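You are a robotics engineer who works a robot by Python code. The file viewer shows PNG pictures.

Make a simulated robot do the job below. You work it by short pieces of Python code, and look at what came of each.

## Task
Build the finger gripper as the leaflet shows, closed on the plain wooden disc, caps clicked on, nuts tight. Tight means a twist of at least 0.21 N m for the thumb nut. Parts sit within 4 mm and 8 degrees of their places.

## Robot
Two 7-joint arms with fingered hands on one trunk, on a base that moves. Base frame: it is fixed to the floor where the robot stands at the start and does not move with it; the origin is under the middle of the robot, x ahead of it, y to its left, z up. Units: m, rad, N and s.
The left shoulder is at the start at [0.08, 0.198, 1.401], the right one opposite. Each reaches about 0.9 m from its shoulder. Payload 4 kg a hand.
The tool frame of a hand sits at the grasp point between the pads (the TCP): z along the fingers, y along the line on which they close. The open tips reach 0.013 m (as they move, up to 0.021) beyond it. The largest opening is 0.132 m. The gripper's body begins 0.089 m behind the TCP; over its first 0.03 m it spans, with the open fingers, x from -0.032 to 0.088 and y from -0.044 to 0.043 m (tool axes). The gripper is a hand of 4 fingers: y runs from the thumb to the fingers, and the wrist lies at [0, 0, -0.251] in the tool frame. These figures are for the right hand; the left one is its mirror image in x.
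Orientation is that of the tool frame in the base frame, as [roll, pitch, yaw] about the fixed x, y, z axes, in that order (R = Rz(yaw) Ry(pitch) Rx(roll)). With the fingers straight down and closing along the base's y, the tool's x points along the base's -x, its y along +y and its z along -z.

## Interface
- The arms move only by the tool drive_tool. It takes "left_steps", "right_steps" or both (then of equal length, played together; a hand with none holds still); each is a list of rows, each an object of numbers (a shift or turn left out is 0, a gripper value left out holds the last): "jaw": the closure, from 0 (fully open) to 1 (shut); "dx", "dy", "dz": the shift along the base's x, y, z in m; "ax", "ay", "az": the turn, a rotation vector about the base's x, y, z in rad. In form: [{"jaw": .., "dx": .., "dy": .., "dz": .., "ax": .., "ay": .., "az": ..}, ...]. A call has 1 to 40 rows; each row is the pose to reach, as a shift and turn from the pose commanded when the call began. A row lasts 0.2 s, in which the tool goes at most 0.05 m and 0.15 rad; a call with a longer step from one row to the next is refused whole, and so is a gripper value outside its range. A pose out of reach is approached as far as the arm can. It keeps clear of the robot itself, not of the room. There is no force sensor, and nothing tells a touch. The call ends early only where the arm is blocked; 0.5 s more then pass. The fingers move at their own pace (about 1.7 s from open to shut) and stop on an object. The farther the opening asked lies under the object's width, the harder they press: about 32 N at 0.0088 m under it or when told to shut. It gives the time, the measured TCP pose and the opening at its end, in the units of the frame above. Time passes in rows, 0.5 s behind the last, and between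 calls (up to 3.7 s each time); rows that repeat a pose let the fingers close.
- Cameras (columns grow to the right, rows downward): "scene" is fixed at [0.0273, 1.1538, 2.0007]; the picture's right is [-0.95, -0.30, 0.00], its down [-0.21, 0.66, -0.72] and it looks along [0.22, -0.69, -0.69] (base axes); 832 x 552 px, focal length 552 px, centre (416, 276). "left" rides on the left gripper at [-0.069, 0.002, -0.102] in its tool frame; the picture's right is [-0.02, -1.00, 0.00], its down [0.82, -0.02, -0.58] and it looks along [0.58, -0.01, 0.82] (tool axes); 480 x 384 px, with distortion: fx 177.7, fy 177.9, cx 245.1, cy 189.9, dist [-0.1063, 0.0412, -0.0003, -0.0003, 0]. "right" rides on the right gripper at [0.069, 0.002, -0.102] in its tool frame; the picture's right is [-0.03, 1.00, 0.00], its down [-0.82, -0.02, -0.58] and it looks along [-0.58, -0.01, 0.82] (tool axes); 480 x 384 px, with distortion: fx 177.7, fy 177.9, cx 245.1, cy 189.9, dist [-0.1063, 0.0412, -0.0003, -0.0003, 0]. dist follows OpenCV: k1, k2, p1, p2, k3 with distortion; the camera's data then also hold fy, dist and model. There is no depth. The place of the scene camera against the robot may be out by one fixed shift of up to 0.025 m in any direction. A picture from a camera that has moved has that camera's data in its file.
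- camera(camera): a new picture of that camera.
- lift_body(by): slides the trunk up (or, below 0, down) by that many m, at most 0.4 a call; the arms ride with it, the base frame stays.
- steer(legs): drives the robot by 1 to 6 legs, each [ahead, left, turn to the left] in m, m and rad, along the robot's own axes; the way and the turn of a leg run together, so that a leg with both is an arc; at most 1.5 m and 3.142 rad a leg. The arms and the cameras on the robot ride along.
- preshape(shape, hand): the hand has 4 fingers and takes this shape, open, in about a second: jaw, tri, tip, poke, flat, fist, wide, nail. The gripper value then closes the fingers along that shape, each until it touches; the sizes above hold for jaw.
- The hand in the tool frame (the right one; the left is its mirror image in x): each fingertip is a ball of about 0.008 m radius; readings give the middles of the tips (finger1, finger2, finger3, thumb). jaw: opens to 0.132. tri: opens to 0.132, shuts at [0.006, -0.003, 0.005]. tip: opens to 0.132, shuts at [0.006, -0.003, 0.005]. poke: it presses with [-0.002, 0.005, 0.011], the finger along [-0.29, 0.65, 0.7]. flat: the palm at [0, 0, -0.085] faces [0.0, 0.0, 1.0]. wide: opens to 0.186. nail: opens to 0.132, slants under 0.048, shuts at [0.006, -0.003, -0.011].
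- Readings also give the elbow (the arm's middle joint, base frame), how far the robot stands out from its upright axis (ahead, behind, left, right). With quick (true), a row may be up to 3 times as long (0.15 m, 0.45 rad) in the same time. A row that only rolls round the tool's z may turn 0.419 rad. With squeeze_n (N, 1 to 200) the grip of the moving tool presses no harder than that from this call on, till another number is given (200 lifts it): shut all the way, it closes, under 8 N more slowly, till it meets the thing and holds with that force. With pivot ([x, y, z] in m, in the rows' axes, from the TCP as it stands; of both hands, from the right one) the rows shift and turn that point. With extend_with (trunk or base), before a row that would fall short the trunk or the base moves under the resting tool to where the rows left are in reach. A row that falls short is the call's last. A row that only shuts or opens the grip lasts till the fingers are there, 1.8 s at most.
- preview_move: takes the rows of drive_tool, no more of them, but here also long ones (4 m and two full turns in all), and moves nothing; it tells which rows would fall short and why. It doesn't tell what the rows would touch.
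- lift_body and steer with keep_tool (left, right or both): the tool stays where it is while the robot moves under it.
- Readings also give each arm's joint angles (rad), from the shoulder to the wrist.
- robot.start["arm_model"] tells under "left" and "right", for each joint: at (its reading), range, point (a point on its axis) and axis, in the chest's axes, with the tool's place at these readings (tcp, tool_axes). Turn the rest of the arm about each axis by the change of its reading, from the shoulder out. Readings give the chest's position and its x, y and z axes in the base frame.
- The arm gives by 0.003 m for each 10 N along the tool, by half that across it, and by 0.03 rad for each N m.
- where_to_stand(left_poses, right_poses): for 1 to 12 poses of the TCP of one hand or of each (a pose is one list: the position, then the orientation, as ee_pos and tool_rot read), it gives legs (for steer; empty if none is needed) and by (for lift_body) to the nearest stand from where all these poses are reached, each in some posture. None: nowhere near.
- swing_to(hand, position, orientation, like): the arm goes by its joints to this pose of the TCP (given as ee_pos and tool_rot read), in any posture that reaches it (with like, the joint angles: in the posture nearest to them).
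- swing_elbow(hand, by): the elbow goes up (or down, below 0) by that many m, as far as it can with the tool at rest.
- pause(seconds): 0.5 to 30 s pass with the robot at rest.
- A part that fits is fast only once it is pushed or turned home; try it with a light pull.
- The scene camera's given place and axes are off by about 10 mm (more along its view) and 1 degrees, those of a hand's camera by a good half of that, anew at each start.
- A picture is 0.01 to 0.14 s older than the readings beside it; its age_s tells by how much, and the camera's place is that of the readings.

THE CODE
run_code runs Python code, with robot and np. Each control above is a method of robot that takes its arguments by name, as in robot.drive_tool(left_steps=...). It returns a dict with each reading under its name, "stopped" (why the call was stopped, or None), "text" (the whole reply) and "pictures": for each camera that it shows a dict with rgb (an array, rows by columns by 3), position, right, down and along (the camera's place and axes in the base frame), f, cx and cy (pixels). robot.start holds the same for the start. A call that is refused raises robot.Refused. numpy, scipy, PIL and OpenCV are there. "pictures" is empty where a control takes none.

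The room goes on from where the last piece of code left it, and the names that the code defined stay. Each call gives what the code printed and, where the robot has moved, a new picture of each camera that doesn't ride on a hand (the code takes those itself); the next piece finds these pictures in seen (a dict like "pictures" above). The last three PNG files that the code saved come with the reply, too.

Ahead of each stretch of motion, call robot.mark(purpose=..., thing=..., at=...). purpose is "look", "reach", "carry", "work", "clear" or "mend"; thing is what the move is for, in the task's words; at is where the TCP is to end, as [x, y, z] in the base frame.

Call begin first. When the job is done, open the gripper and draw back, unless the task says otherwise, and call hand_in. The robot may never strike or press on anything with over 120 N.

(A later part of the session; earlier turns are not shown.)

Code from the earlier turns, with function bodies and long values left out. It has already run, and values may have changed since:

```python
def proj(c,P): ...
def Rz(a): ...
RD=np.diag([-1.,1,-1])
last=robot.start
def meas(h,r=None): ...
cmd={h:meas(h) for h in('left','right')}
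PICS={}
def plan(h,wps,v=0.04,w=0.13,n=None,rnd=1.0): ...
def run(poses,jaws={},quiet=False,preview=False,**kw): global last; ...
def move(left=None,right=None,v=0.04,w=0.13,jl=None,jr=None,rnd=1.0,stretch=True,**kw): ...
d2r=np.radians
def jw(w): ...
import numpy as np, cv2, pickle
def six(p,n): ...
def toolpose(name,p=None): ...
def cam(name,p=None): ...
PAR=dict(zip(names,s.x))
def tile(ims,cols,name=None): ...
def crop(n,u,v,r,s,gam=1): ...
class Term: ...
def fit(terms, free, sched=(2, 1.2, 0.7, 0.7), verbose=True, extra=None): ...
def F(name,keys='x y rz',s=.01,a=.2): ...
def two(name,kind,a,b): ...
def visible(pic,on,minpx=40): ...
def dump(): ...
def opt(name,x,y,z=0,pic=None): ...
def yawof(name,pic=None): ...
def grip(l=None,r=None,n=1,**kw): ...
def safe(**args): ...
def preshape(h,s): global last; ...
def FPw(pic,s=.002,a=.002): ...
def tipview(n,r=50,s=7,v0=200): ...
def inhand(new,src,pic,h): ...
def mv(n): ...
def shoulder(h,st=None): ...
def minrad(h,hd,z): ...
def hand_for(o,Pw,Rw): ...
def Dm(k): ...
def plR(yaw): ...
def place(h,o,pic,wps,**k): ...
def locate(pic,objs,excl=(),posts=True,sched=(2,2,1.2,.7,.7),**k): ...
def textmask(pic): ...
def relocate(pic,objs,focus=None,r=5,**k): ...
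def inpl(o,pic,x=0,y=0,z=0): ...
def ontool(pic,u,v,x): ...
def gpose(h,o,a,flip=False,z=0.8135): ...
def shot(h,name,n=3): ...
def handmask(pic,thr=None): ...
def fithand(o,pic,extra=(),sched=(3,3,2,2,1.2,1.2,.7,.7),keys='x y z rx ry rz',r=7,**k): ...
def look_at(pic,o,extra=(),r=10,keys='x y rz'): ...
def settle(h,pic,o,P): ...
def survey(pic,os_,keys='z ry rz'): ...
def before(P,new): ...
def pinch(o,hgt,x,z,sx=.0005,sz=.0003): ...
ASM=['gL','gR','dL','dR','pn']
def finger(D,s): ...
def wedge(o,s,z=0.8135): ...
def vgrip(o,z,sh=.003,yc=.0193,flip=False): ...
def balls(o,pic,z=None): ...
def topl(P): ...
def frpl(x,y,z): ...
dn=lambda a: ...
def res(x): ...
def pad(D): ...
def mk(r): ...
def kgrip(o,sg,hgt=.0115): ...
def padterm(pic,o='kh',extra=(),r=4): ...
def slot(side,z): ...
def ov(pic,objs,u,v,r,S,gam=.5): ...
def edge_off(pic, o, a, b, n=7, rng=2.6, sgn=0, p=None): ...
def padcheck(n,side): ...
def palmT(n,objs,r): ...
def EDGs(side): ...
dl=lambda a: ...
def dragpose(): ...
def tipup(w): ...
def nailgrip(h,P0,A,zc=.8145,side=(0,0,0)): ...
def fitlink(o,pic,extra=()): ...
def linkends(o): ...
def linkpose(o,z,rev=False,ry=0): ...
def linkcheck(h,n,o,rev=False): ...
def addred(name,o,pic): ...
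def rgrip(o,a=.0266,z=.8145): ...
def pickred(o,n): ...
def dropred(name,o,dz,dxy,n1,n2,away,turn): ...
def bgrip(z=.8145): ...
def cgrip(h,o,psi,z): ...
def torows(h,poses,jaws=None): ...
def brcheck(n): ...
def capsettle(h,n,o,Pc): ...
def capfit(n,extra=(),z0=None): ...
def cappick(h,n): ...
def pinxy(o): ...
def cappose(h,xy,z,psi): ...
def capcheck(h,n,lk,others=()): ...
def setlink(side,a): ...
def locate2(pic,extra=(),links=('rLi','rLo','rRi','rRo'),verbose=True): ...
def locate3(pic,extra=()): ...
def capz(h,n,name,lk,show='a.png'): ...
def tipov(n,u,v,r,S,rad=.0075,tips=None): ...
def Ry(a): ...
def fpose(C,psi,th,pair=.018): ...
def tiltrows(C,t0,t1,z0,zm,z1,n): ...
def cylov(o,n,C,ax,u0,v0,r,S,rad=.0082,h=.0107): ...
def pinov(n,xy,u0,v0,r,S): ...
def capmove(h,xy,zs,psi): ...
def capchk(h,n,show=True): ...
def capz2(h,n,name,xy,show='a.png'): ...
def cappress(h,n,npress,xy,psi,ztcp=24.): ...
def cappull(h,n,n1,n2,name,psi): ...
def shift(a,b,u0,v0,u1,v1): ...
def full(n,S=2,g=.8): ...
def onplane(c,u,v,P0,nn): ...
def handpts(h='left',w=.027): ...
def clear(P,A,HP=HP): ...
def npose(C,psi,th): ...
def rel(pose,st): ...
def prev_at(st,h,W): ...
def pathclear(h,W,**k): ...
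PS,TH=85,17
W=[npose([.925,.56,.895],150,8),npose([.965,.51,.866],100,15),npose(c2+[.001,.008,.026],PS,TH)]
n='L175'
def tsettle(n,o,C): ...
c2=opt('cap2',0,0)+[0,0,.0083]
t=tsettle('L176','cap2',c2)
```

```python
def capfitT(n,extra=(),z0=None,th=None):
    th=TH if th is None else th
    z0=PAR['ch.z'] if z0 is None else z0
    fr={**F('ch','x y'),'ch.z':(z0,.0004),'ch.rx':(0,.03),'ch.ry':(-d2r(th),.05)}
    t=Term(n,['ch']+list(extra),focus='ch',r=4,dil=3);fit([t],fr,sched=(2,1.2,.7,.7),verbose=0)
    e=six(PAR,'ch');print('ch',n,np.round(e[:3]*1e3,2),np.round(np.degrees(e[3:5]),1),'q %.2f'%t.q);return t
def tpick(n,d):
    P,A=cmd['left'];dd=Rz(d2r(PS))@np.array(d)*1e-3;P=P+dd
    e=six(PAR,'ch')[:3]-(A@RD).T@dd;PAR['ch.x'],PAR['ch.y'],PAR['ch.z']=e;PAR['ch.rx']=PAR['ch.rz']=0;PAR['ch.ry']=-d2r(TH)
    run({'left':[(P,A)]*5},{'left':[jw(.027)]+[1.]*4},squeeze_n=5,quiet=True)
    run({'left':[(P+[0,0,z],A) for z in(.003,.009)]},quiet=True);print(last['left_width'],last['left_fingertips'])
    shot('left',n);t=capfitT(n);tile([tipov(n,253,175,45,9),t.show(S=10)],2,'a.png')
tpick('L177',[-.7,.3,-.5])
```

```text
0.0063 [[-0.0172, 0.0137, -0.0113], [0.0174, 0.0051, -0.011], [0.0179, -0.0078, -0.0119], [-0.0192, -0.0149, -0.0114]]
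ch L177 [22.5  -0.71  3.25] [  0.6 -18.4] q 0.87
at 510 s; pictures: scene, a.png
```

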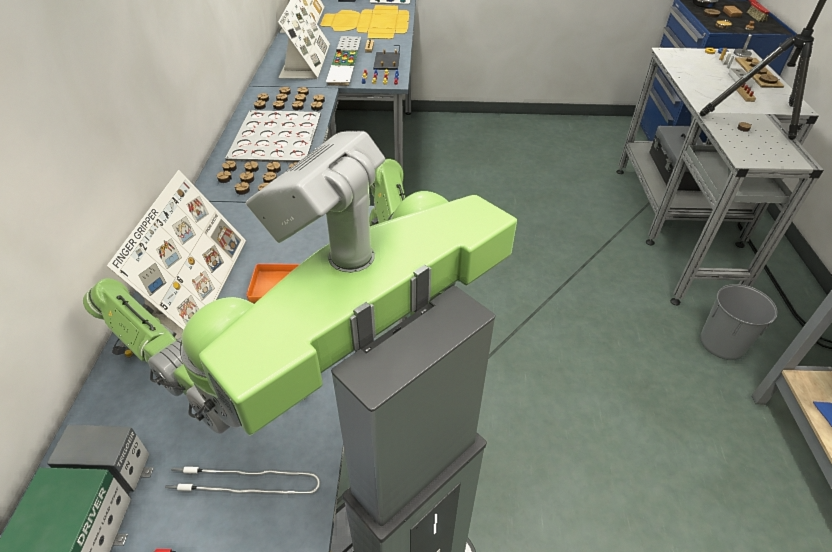

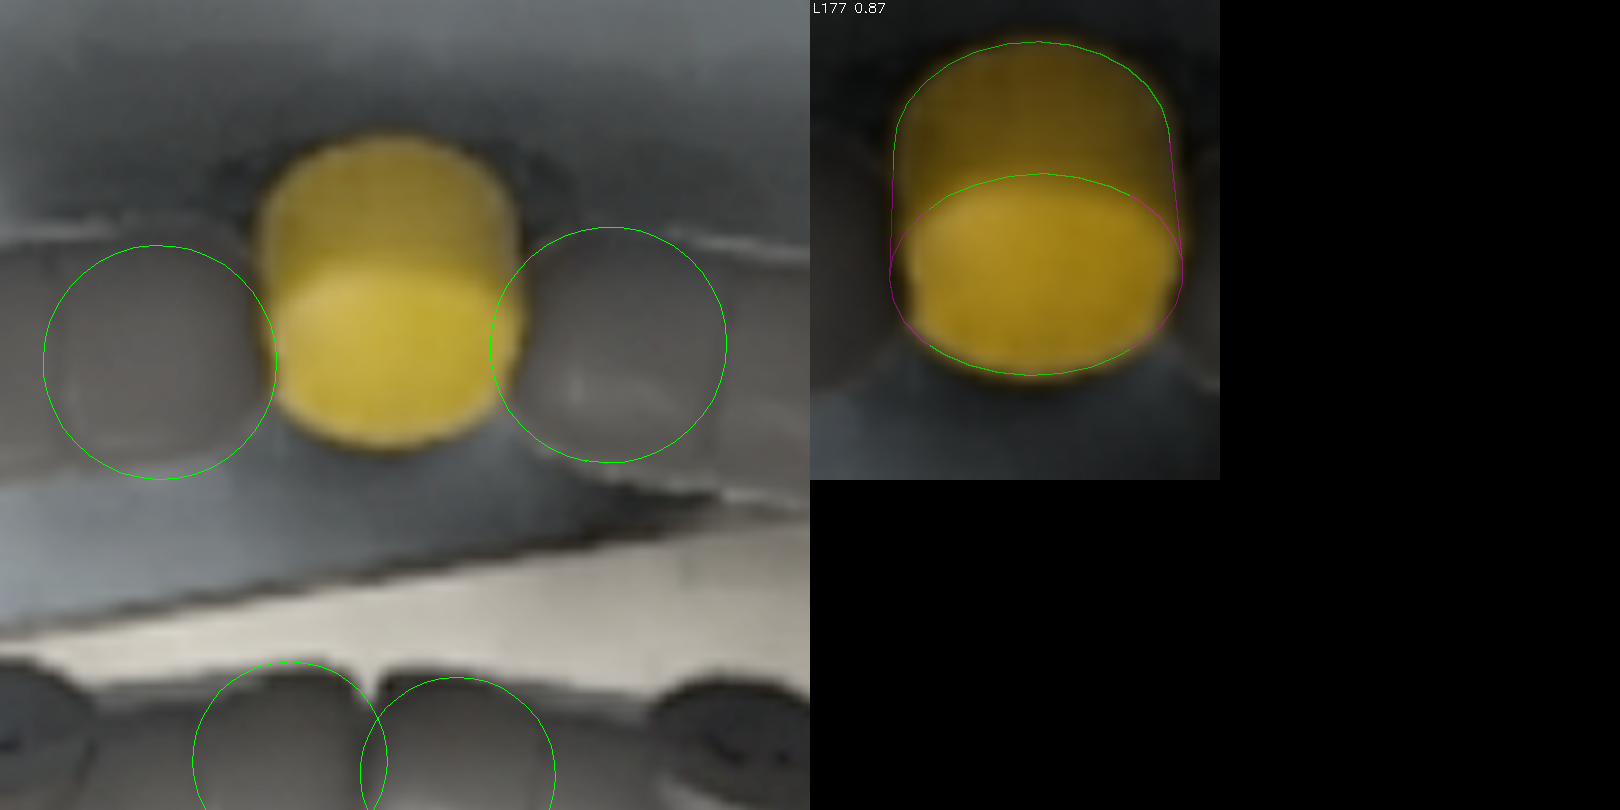

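```python
shot('left','L178',6);t=capfitT('L178');print(last['time'] if 'time' in last else last.keys())
tile([crop('L176',253,175,30,10,.6),crop('L177',253,175,30,10,.6),crop('L178',253,175,30,10,.6)],3,'a.png')
```

```text
ch L178 [22.83 -0.85  3.73] [ -0.8 -19.2] q 0.88
dict_keys(['stopped', 'text', 'time_s', 'left_ee_pos', 'left_tool_rot', 'left_width', 'left_shape', 'left_fingertips', 'left_joint angles', 'left_elbow', 'right_ee_pos', 'right_tool_rot', 'right_width', 'right_shape', 'right_fingertips', 'right_joint angles', 'right_elbow', "left joints allow a turn about the tool's z of", 'trunk travel left (down, up)', 'robot x, y, heading', 'stands out', 'chest position', 'chest axes', 'pictures'])
at 510 s; pictures: a.png
```

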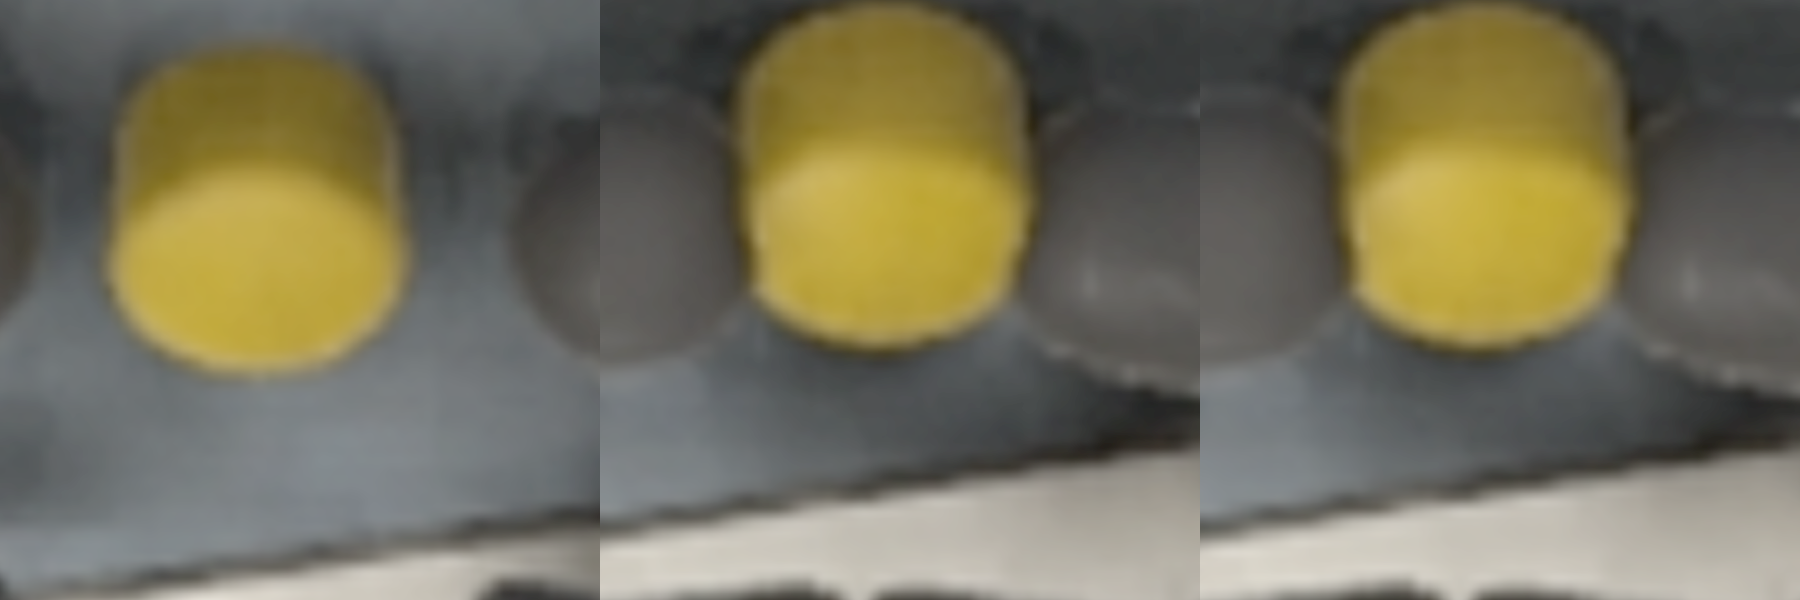

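```python
def cpose(Pw,psi,th):
    A=Rz(d2r(psi))@Ry(d2r(th))@RD;return np.array(Pw)-(A@RD)@six(PAR,'ch')[:3],A
xyRi=pinxy('rRi');PS=88.6
robot.mark(purpose='carry',thing='cap',at=[float(x) for x in cpose(frpl(*xyRi,27),PS,TH)[0]])
W=[cpose([.915,.487,.832],85,TH)];pathclear('left',W)
safe(left=W,v=.011,rnd=2);print(last['left_fingertips'])
shot('left','L179');t=capfitT('L179',z0=.0032)
tile([crop('L177',253,175,30,10,.6),crop('L179',253,175,30,10,.6)],3,'a.png')
```

```text
min wall, leaflet, table [63.056 20.409  0.009]
t 512.3 stopped None base [0.2876, 0.6048, -0.508] chest z 1.2677
  left [0.9114 0.4638 0.834 ] rot [-3.14, -0.299, -1.661] w 0.0063 err mm [-0.8 -0.4 -1.1] deg [-0.14 -0.08 -0.14] q [0.105, 0.227, 0.757, 0.815, 1.002, -2.096, -2.063]
  right [0.476  0.0301 0.9527] rot [3.139, 0.0, -1.922] w 0.0241 err mm [-1.7 -3.4 -0.1] deg [ 0.07 -0.15  0.  ] q [0.527, -0.283, 1.686, 0.583, 2.049, 2.634, -1.778]
[[-0.0172, 0.0137, -0.0113], [0.0174, 0.0051, -0.011], [0.0179, -0.0078, -0.0119], [-0.0192, -0.0149, -0.0114]]
ch L179 [22.92 -0.92  3.55] [ -1.  -21.3] q 0.91
at 512 s; pictures: scene, a.png
```

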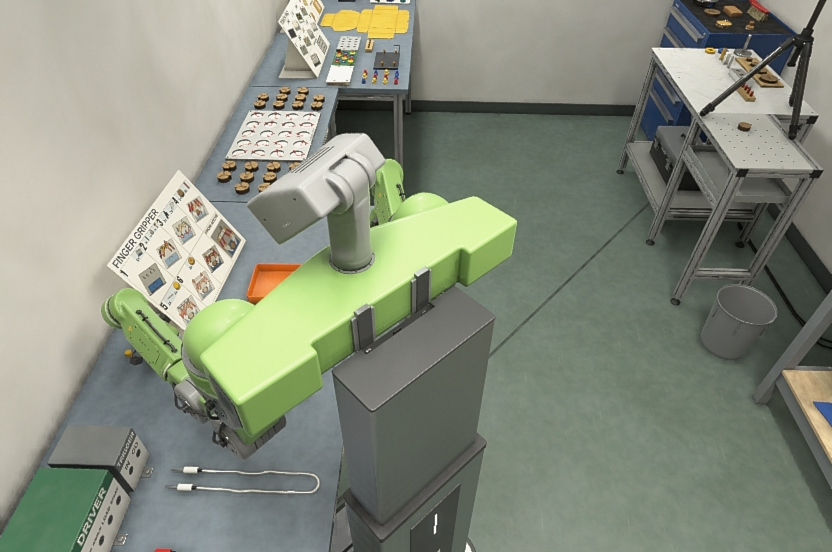

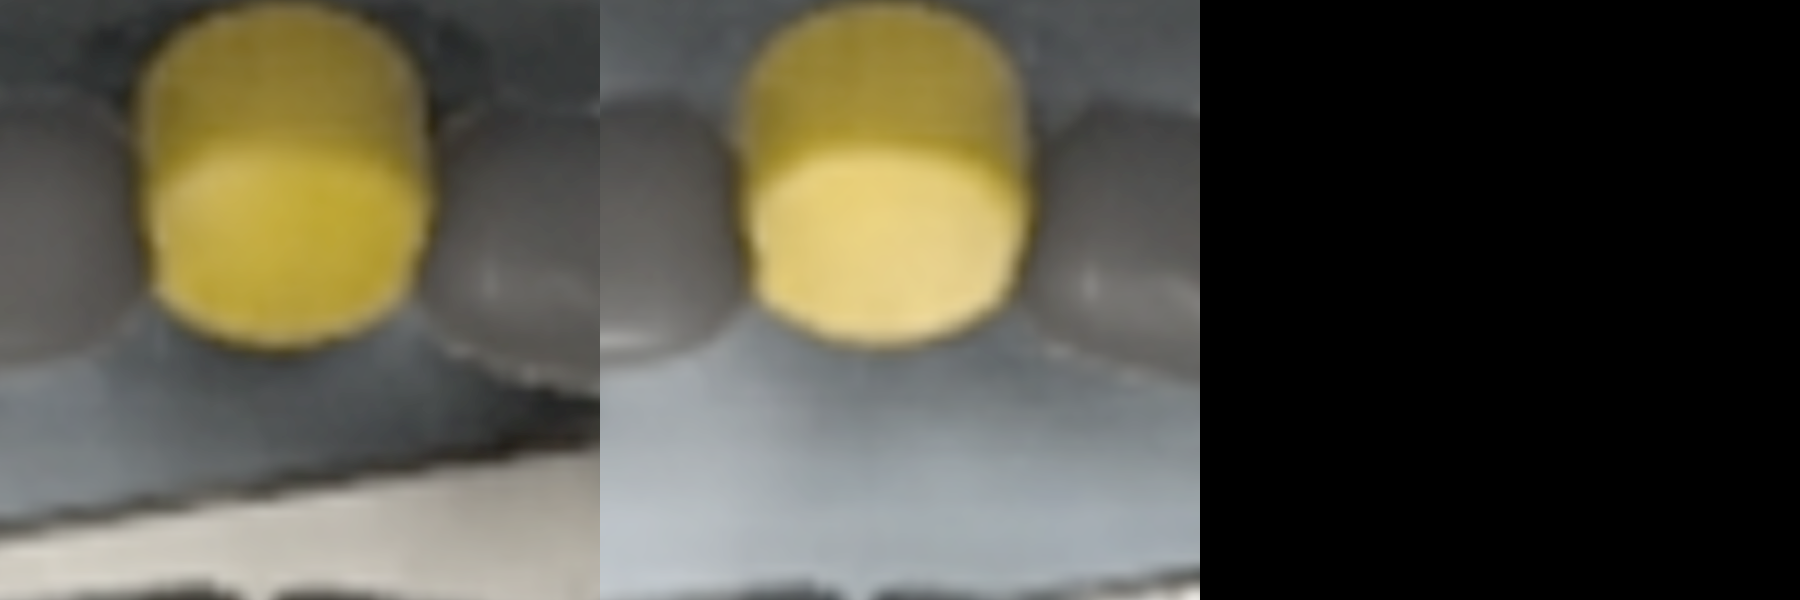

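```python
TH=19.5
W=[cpose([.885,.484,.849],85,17.5),cpose([.79,.44,.877],86,18),cpose([.68,.355,.881],88,19),cpose(frpl(*xyRi,50),PS,TH)];pathclear('left',W)
safe(left=W,v=.013,rnd=2);print(last['left_fingertips'])
n='L180';shot('left',n);PAR[n+'.z']=0;locate3(n,['ch']);locate2(n,['ch']);t=capfitT(n,['pl']+ASM,z0=.0033)
print('cap',inpl('ch',n),'link end',np.round(pinxy('rRi'),2),'err',np.round((toolpose(n)[0]-cmd['left'][0])*1e3,1))
tile([crop(n,253,130,100,4,.9),ov(n,['pl']+ASM+['ch'],253,130,100,4,.9)],2,'a.png')
```

```text
min wall, leaflet, table [120.497  21.449   0.013]
t 519.1 stopped None base [0.2876, 0.6048, -0.508] chest z 1.2676
  left [0.621  0.303  0.8846] rot [-3.14, -0.337, -1.602] w 0.0063 err mm [-1.4  1.1 -0.6] deg [ 0.19 -0.09 -0.36] q [-0.611, -0.33, 1.183, 1.154, 0.873, -2.101, -1.292]
  right [0.4757 0.0298 0.9522] rot [3.139, 0.002, -1.922] w 0.0241 err mm [-2.  -3.7 -0.6] deg [ 0.18 -0.19  0.  ] q [0.527, -0.279, 1.682, 0.583, 2.049, 2.634, -1.777]
[[-0.0164, 0.0142, -0.0102], [0.0174, 0.0051, -0.011], [0.0179, -0.0078, -0.0119], [-0.0193, -0.014, -0.012]]
L180 corr [ 1.2  1.2 -0.5 -0.1 -0.9 -1.1] [0.58, 0.77, 0.69, 0.72] {'rRi': 204.17, 'rRo': 205.7}
ch L180 [22.97 -0.73  3.33] [ -2.7 -20.2] q 0.76
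cap (array([-69.01, -52.91,  48.74]), array([-2.83, -0.91, 89.58])) link end [-68.68 -55.31] err [-0.2  2.3 -1.1]
at 519 s; pictures: scene, a.png
```

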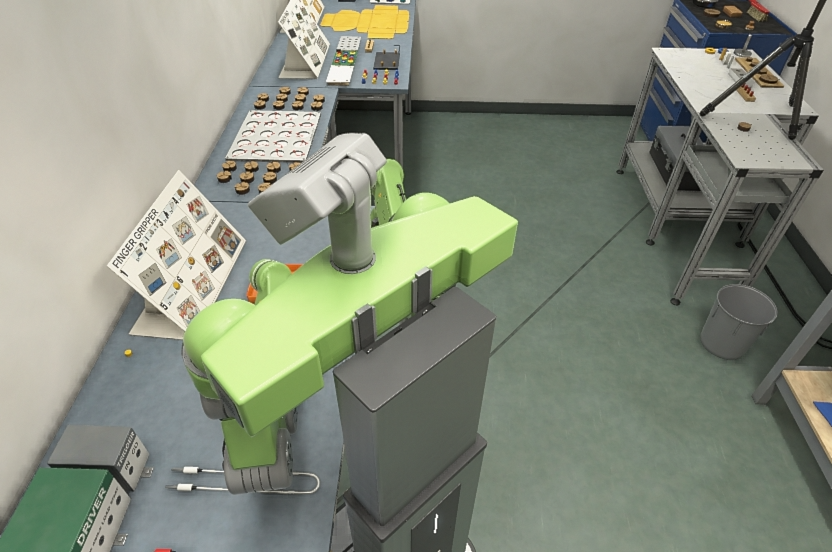

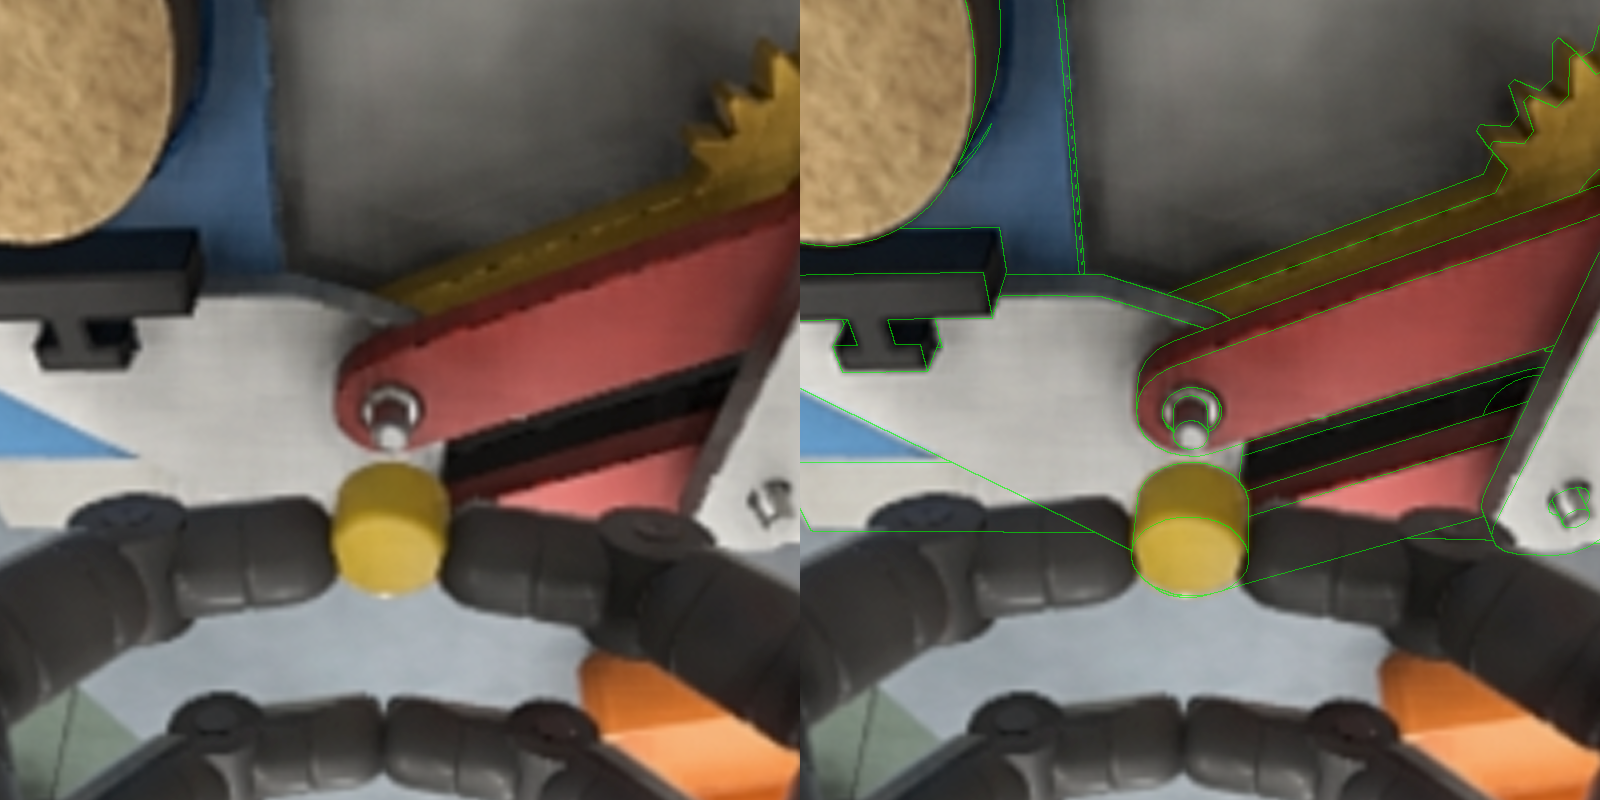

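```python
xy=np.array([-68.7,-55.2]);cmd['left']=toolpose('L180')
im0=pinov('L180',xy,251,134,14,28)
def capchkT(n,z0=.0033):
    shot('left',n);locate3(n,['ch']);locate2(n,['ch']);t=capfitT(n,['pl']+ASM,z0=z0);h='left'
    print('cap',inpl('ch',n),'err',np.round((toolpose(n)[0]-cmd[h][0])*1e3,1),'meas err',np.round((meas(h)[0]-cmd[h][0])*1e3,1),last[h+'_fingertips'])
    tile([crop(n,253,150,66,6,.9),ov(n,['pl']+ASM+['ch'],253,150,66,6,.9)],2,'a.png')
run({'left':[cpose(frpl(*xy,z),PS,TH) for z in(43,37,33.5)]},quiet=True);capchkT('L181')
tile([im0,pinov('L181',xy,251,150,14,28)],2,'b.png')
```

```text
<string>:127: RuntimeWarning: invalid value encountered in cast
L181 corr [ 0.   1.4  1.2  2.8 -3.  -3.2] [0.51, 0.78, 0.69, 0.63] {'rRi': 204.11, 'rRo': 205.45}
ch L181 [23.05 -0.66  3.49] [ -4.  -19.8] q 0.68
cap (array([-68.9 , -54.66,  34.16]), array([-4.31, -0.25, 89.94])) err [-0.2  0.4  0.6] meas err [-0.2 -1.  -0.6] [[-0.0164, 0.0142, -0.0102], [0.0174, 0.0051, -0.011], [0.0179, -0.0078, -0.0119], [-0.0193, -0.014, -0.012]]
at 520 s; pictures: scene, a.png, b.png
```

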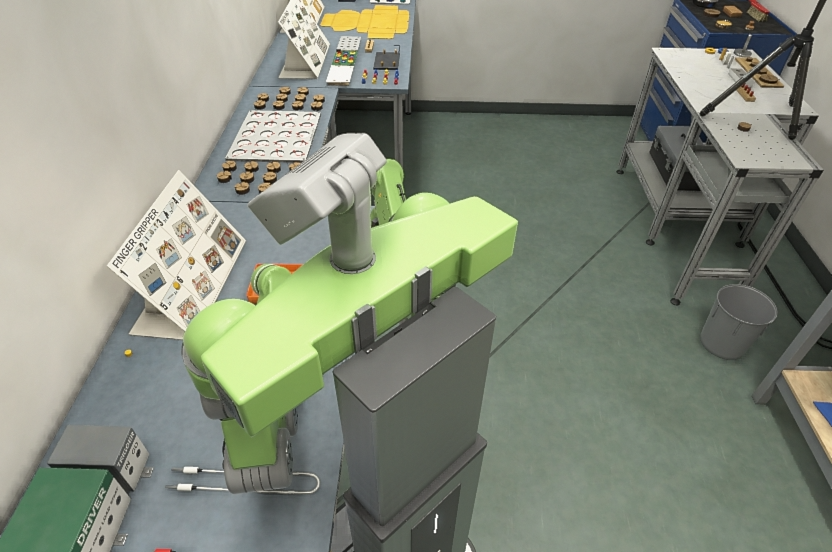

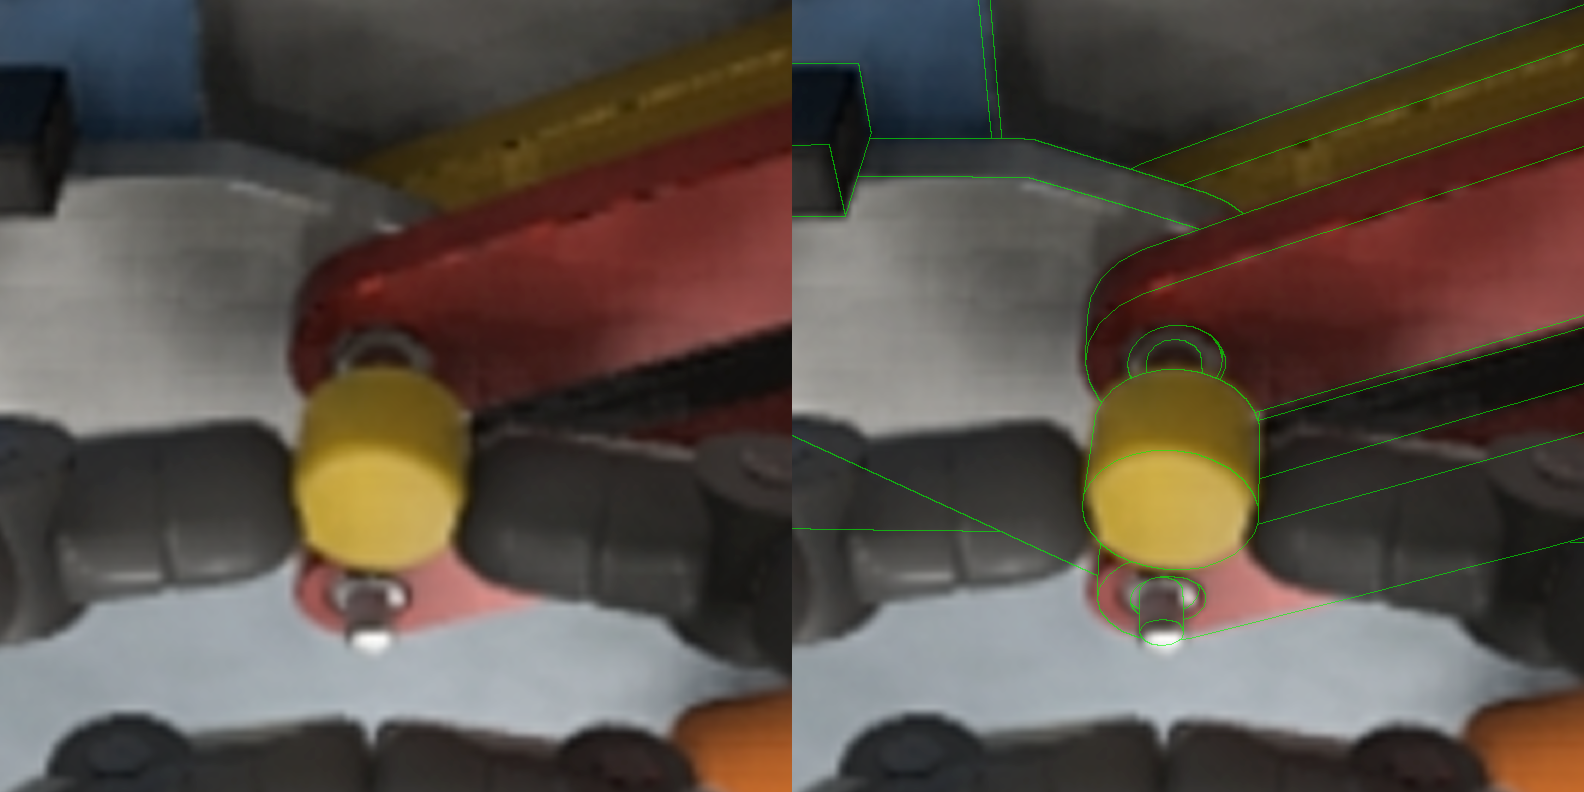

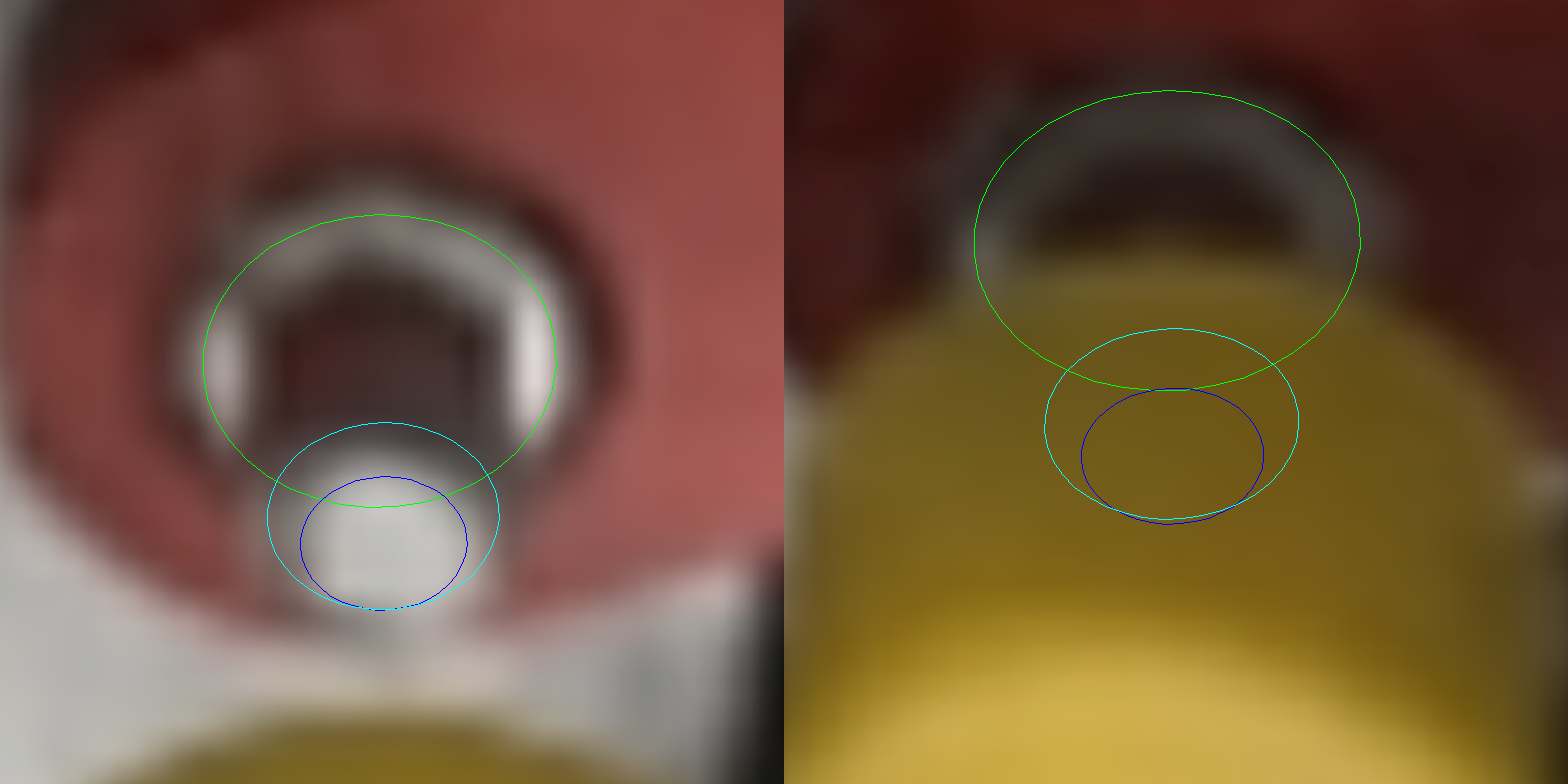

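```python
cmd['left']=toolpose('L181');xy=np.array([-68.7,-55.2])
run({'left':[cpose(frpl(*xy,z),PS,TH) for z in(31.5,28.5,27)]},quiet=True);capchkT('L182')
```

```text
L182 corr [ 0.6  1.8 -1.4  5.  -3.1 -4. ] [0.47, 0.74, 0.66, 0.67] {'rRi': 203.97, 'rRo': 205.24}
ch L182 [23.97 -1.04  4.09] [ -1. -23.] q 0.80
cap (array([-68.44, -54.47,  26.49]), array([-0.79, -3.44, 90.03])) err [-0.1 -0.3 -0.8] meas err [-0.7 -2.1  0.7] [[-0.0176, 0.0128, -0.0115], [0.0184, 0.004, -0.0118], [0.0182, -0.0057, -0.012], [-0.0191, -0.0139, -0.0111]]
at 521 s; pictures: scene, a.png
```

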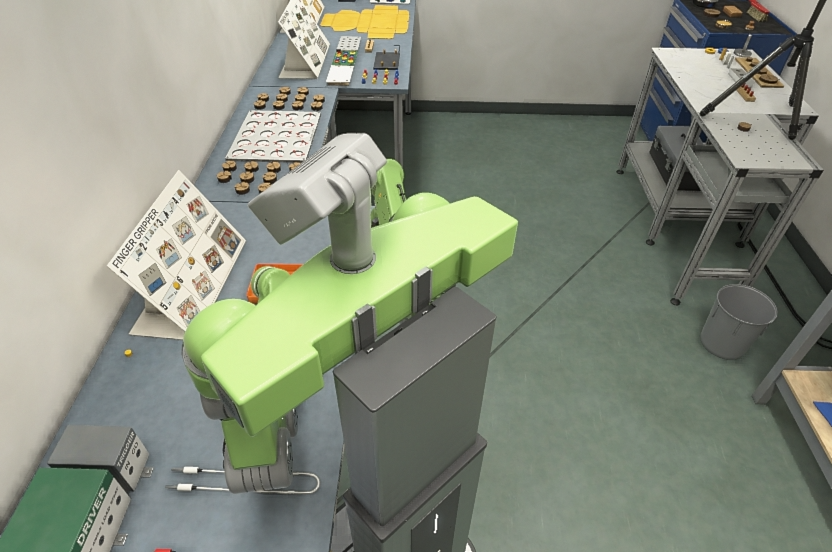

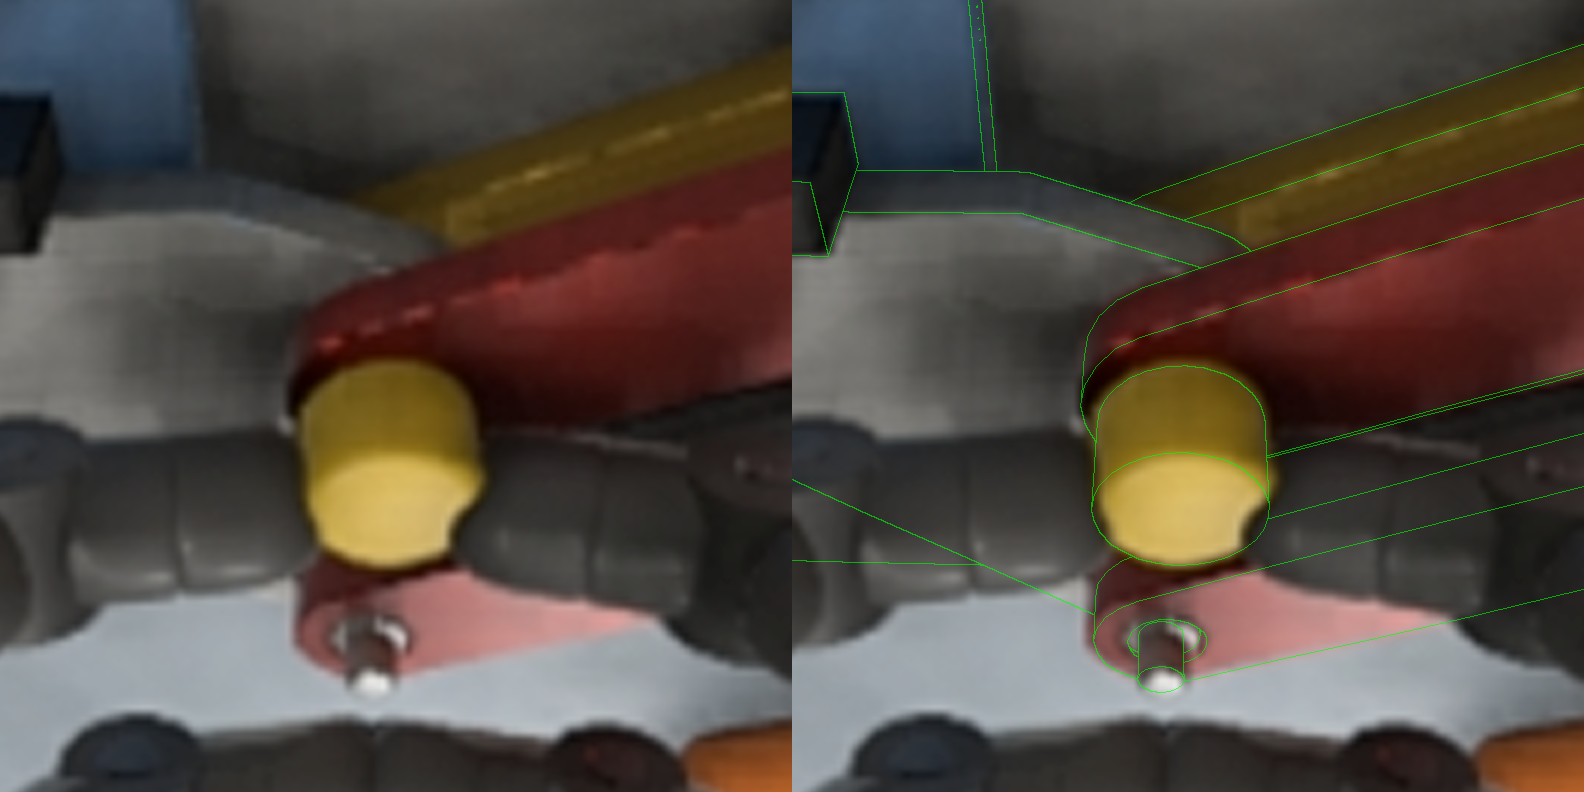

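```python
cmd['left']=toolpose('L182');P,A=cmd['left'];Cb=frpl(*xy,34.5)
robot.mark(purpose='work',thing='cap',at=[float(x) for x in npose(frpl(*xy,35),PS,0)[0]])
rows=[(P,A),(P,A),(P+[0,0,.007],A),npose(frpl(*xy,48),PS,13),npose(frpl(*xy,49.5),PS,6),npose(frpl(*xy,49),PS,0)]
run({'left':rows},{'left':[jw(.023)]*6},quiet=True)
capz2('left','L183','cRi',xy)
```

```text
L183 corr [ 0.8  0.9 -0.8  0.3 -0.8 -4.2] [0.54, 0.83, 0.9, 0.69, 0.7] {'rLi': 156.11, 'rRi': 203.88, 'rRo': 204.59}
cRi.x=-68.28(0.07|-0.00) cRi.y=-55.16(0.12|-0.01) cRi.z=25.85(0.32|-0.17)
q [('L183', 0.71)]
tcp [-68.8178 -73.3522  38.3541]
at 524 s; pictures: scene, a.png
```

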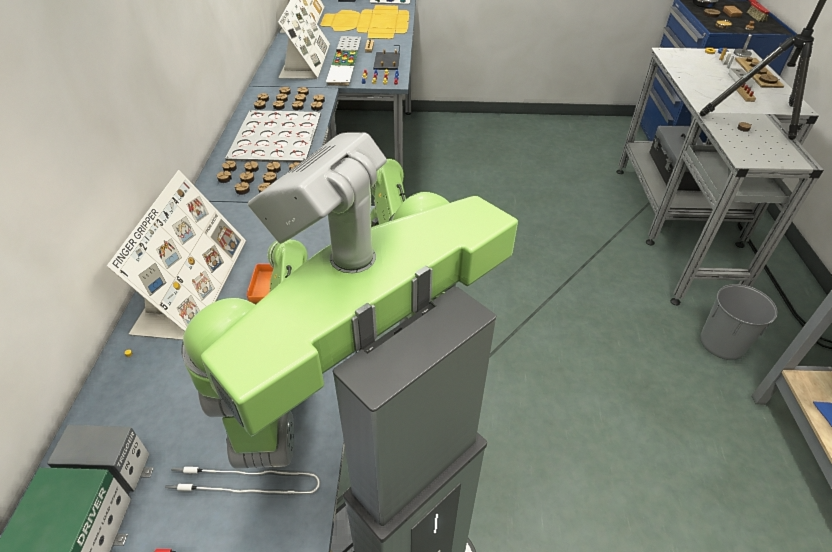

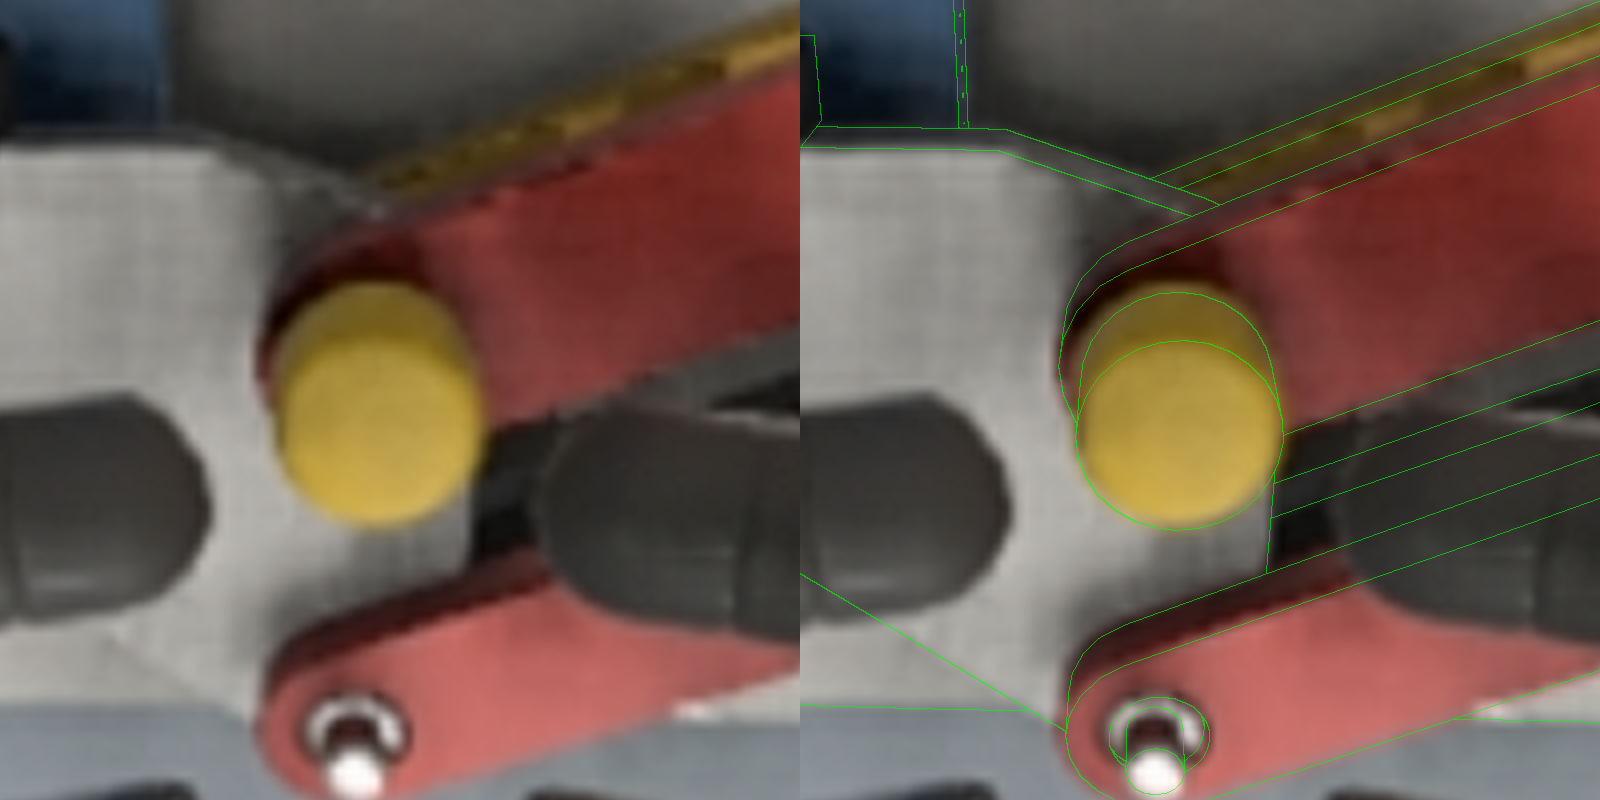

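```python
cappress('left','L183','L184',[-68.3,-55.0],PS,ztcp=23.5)
capz2('left','L185','cRi',xy)
tile([crop('L183',253,155,30,14,.9),crop('L185',253,155,30,14,.9)],2,'b.png')
```

```text
press err [ 0.7 -2.9  7.3]
L185 corr [ 0.2  1.  -0.5  2.1  0.1 -3. ] [0.53, 0.84, 0.91, 0.71, 0.67] {'rLi': 156.25, 'rRi': 204.17, 'rRo': 204.69}
cRi.x=-68.57(0.07|-0.01) cRi.y=-55.23(0.14|-0.09) cRi.z=24.95(0.32|-0.39)
q [('L185', 0.68)]
tcp [-67.8097 -73.5152  37.676 ]
at 527 s; pictures: scene, a.png, b.png
```

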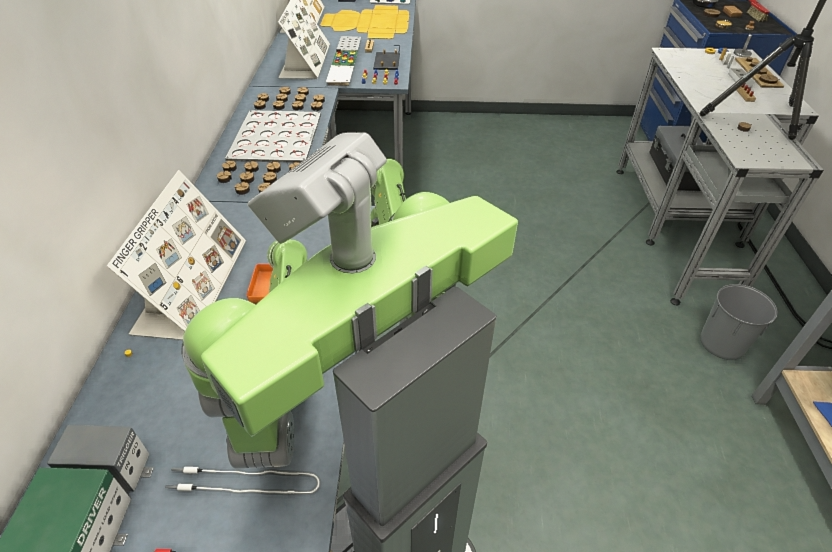

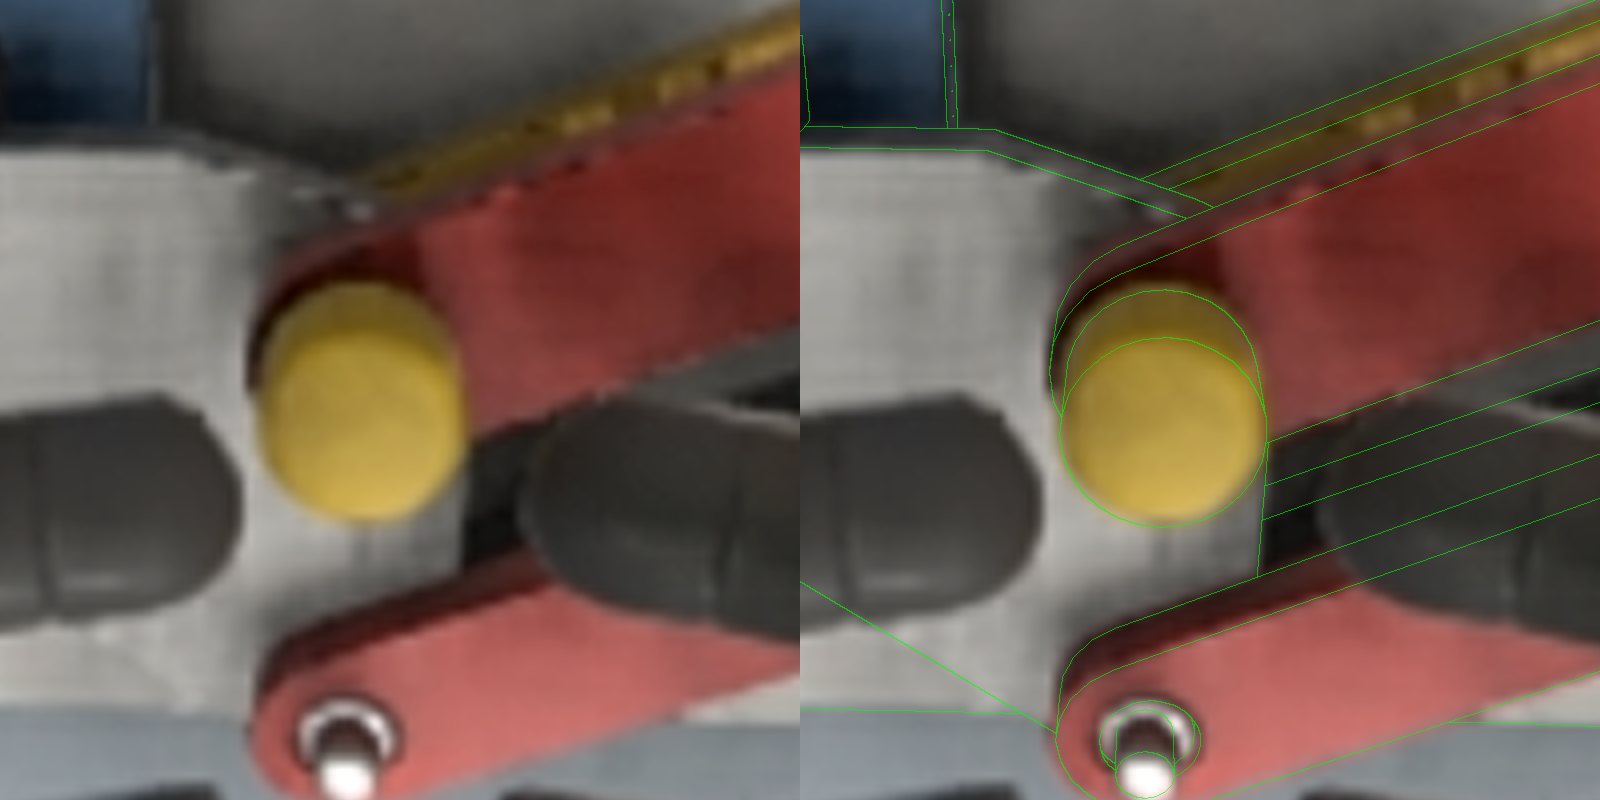

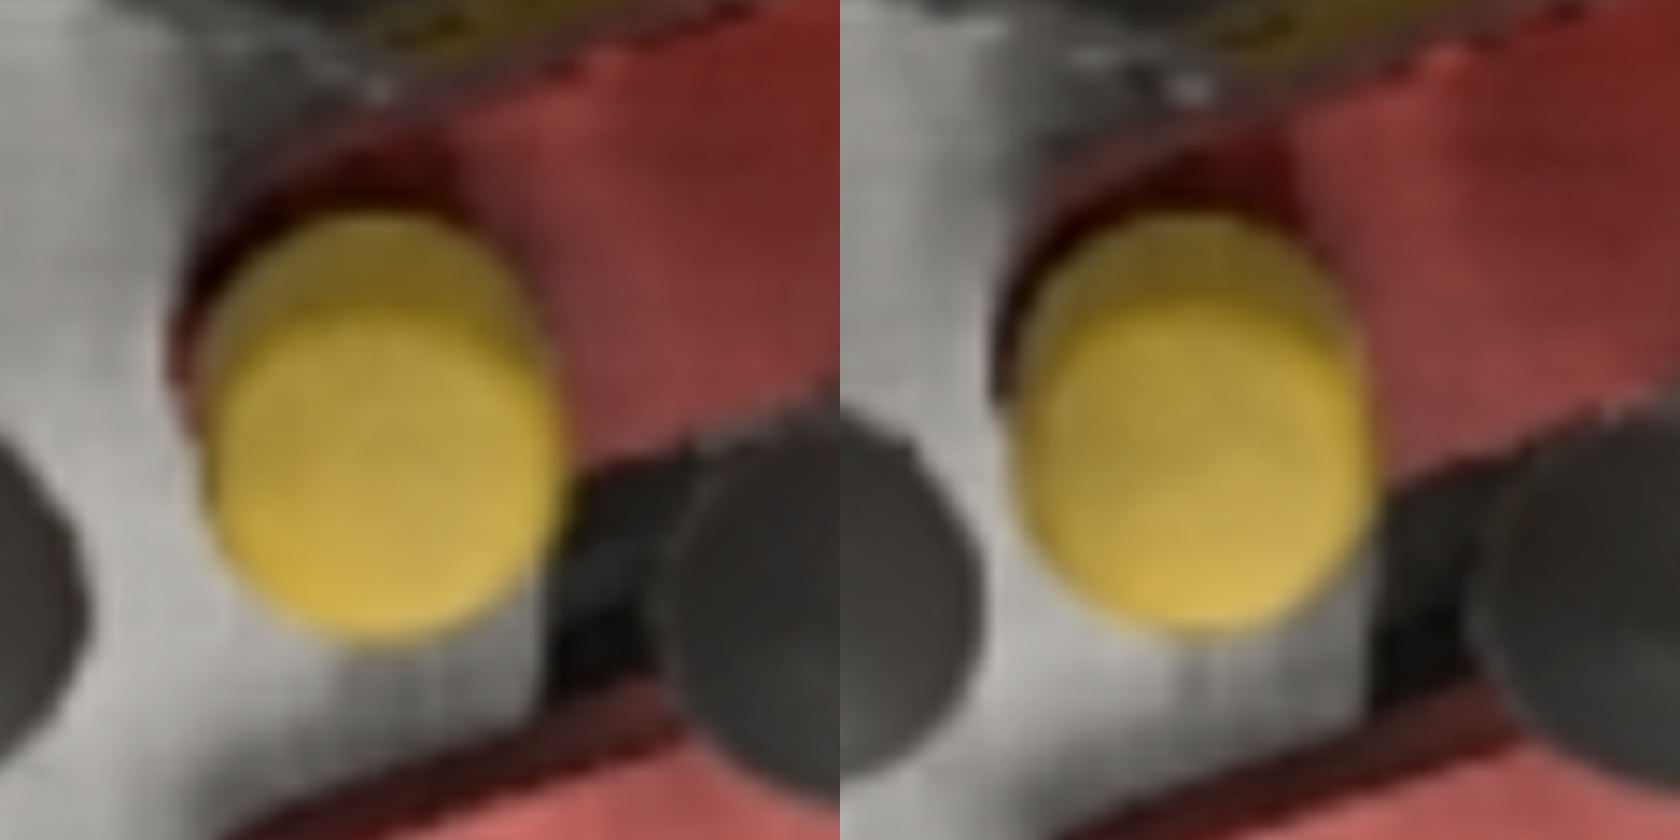

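```python
def cappullT(n,n1,n2,name,xy,th):
    cmd['left']=toolpose(n)
    rows=[npose(frpl(*xy,z),PS,t) for z,t in((47,th*.45),(41,th*.9),(35.5,th),(33.2,th))]
    run({'left':rows},{'left':[jw(.026)]*4},quiet=True);P,A=cmd['left']
    grip(l=1.,n=3,squeeze_n=3,quiet=True);shot('left',n1);print(last['left_fingertips'])
    run({'left':[(P+[0,0,.003],A)]},quiet=True);shot('left',n2);print(last['left_fingertips'])
    for m in(n1,n2):
        PAR[m+'.z']=0;locate3(m);locate2(m,verbose=False);t=Term(m,['pl']+ASM,focus=name,r=4,dil=3)
        fit([t],{name+'.x':(xy[0]*1e-3,.0002),name+'.y':(xy[1]*1e-3,.0002),name+'.z':.005},sched=(2,1.2,.7,.7),verbose=0);print(m,'cap',np.round(six(PAR,name)[:3]*1e3,2),'tcp',np.round(topl(toolpose(m)[0]),1))
    tile([crop(n1,253,160,44,9,.7),crop(n2,253,160,44,9,.7)],2,'a.png')
cappullT('L185','L186','L187','cRi',[-68.6,-55.1],15)
a=PICS['L186']['rgb'].astype(np.float32);b=PICS['L187']['rgb'].astype(np.float32)
print('link edge',shift(a,b,256,122,285,142),'cap',shift(a,b,242,142,260,184),'outer pin',shift(a,b,238,188,260,208))
for P in (frpl(-60,-42,23.5),frpl(-68,-95,25)): print(proj(cam('L186'),P),proj(cam('L187'),P)-proj(cam('L186'),P))
```

```text
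[[-0.0172, 0.015, -0.011], [0.0182, 0.0065, -0.011], [0.0176, -0.0067, -0.0111], [-0.0184, -0.0145, -0.0109]]
[[-0.0172, 0.015, -0.011], [0.0182, 0.0065, -0.011], [0.0176, -0.0067, -0.0111], [-0.0184, -0.0145, -0.0109]]
L186 cap [-68.38 -55.14  25.23] tcp [-68.8 -74.6  28.4]
L187 cap [-68.59 -55.07  25.26] tcp [-68.9 -73.9  30. ]
link edge [ 0.88 -0.1 ] cap [ 0.99 -1.2 ] outer pin [ 0.95 -0.5 ]
[265.8085 140.6977] [-0.161  -0.6208]
[248.1328 198.748 ] [ 0.1687 -1.1918]
at 531 s; pictures: scene, a.png
```

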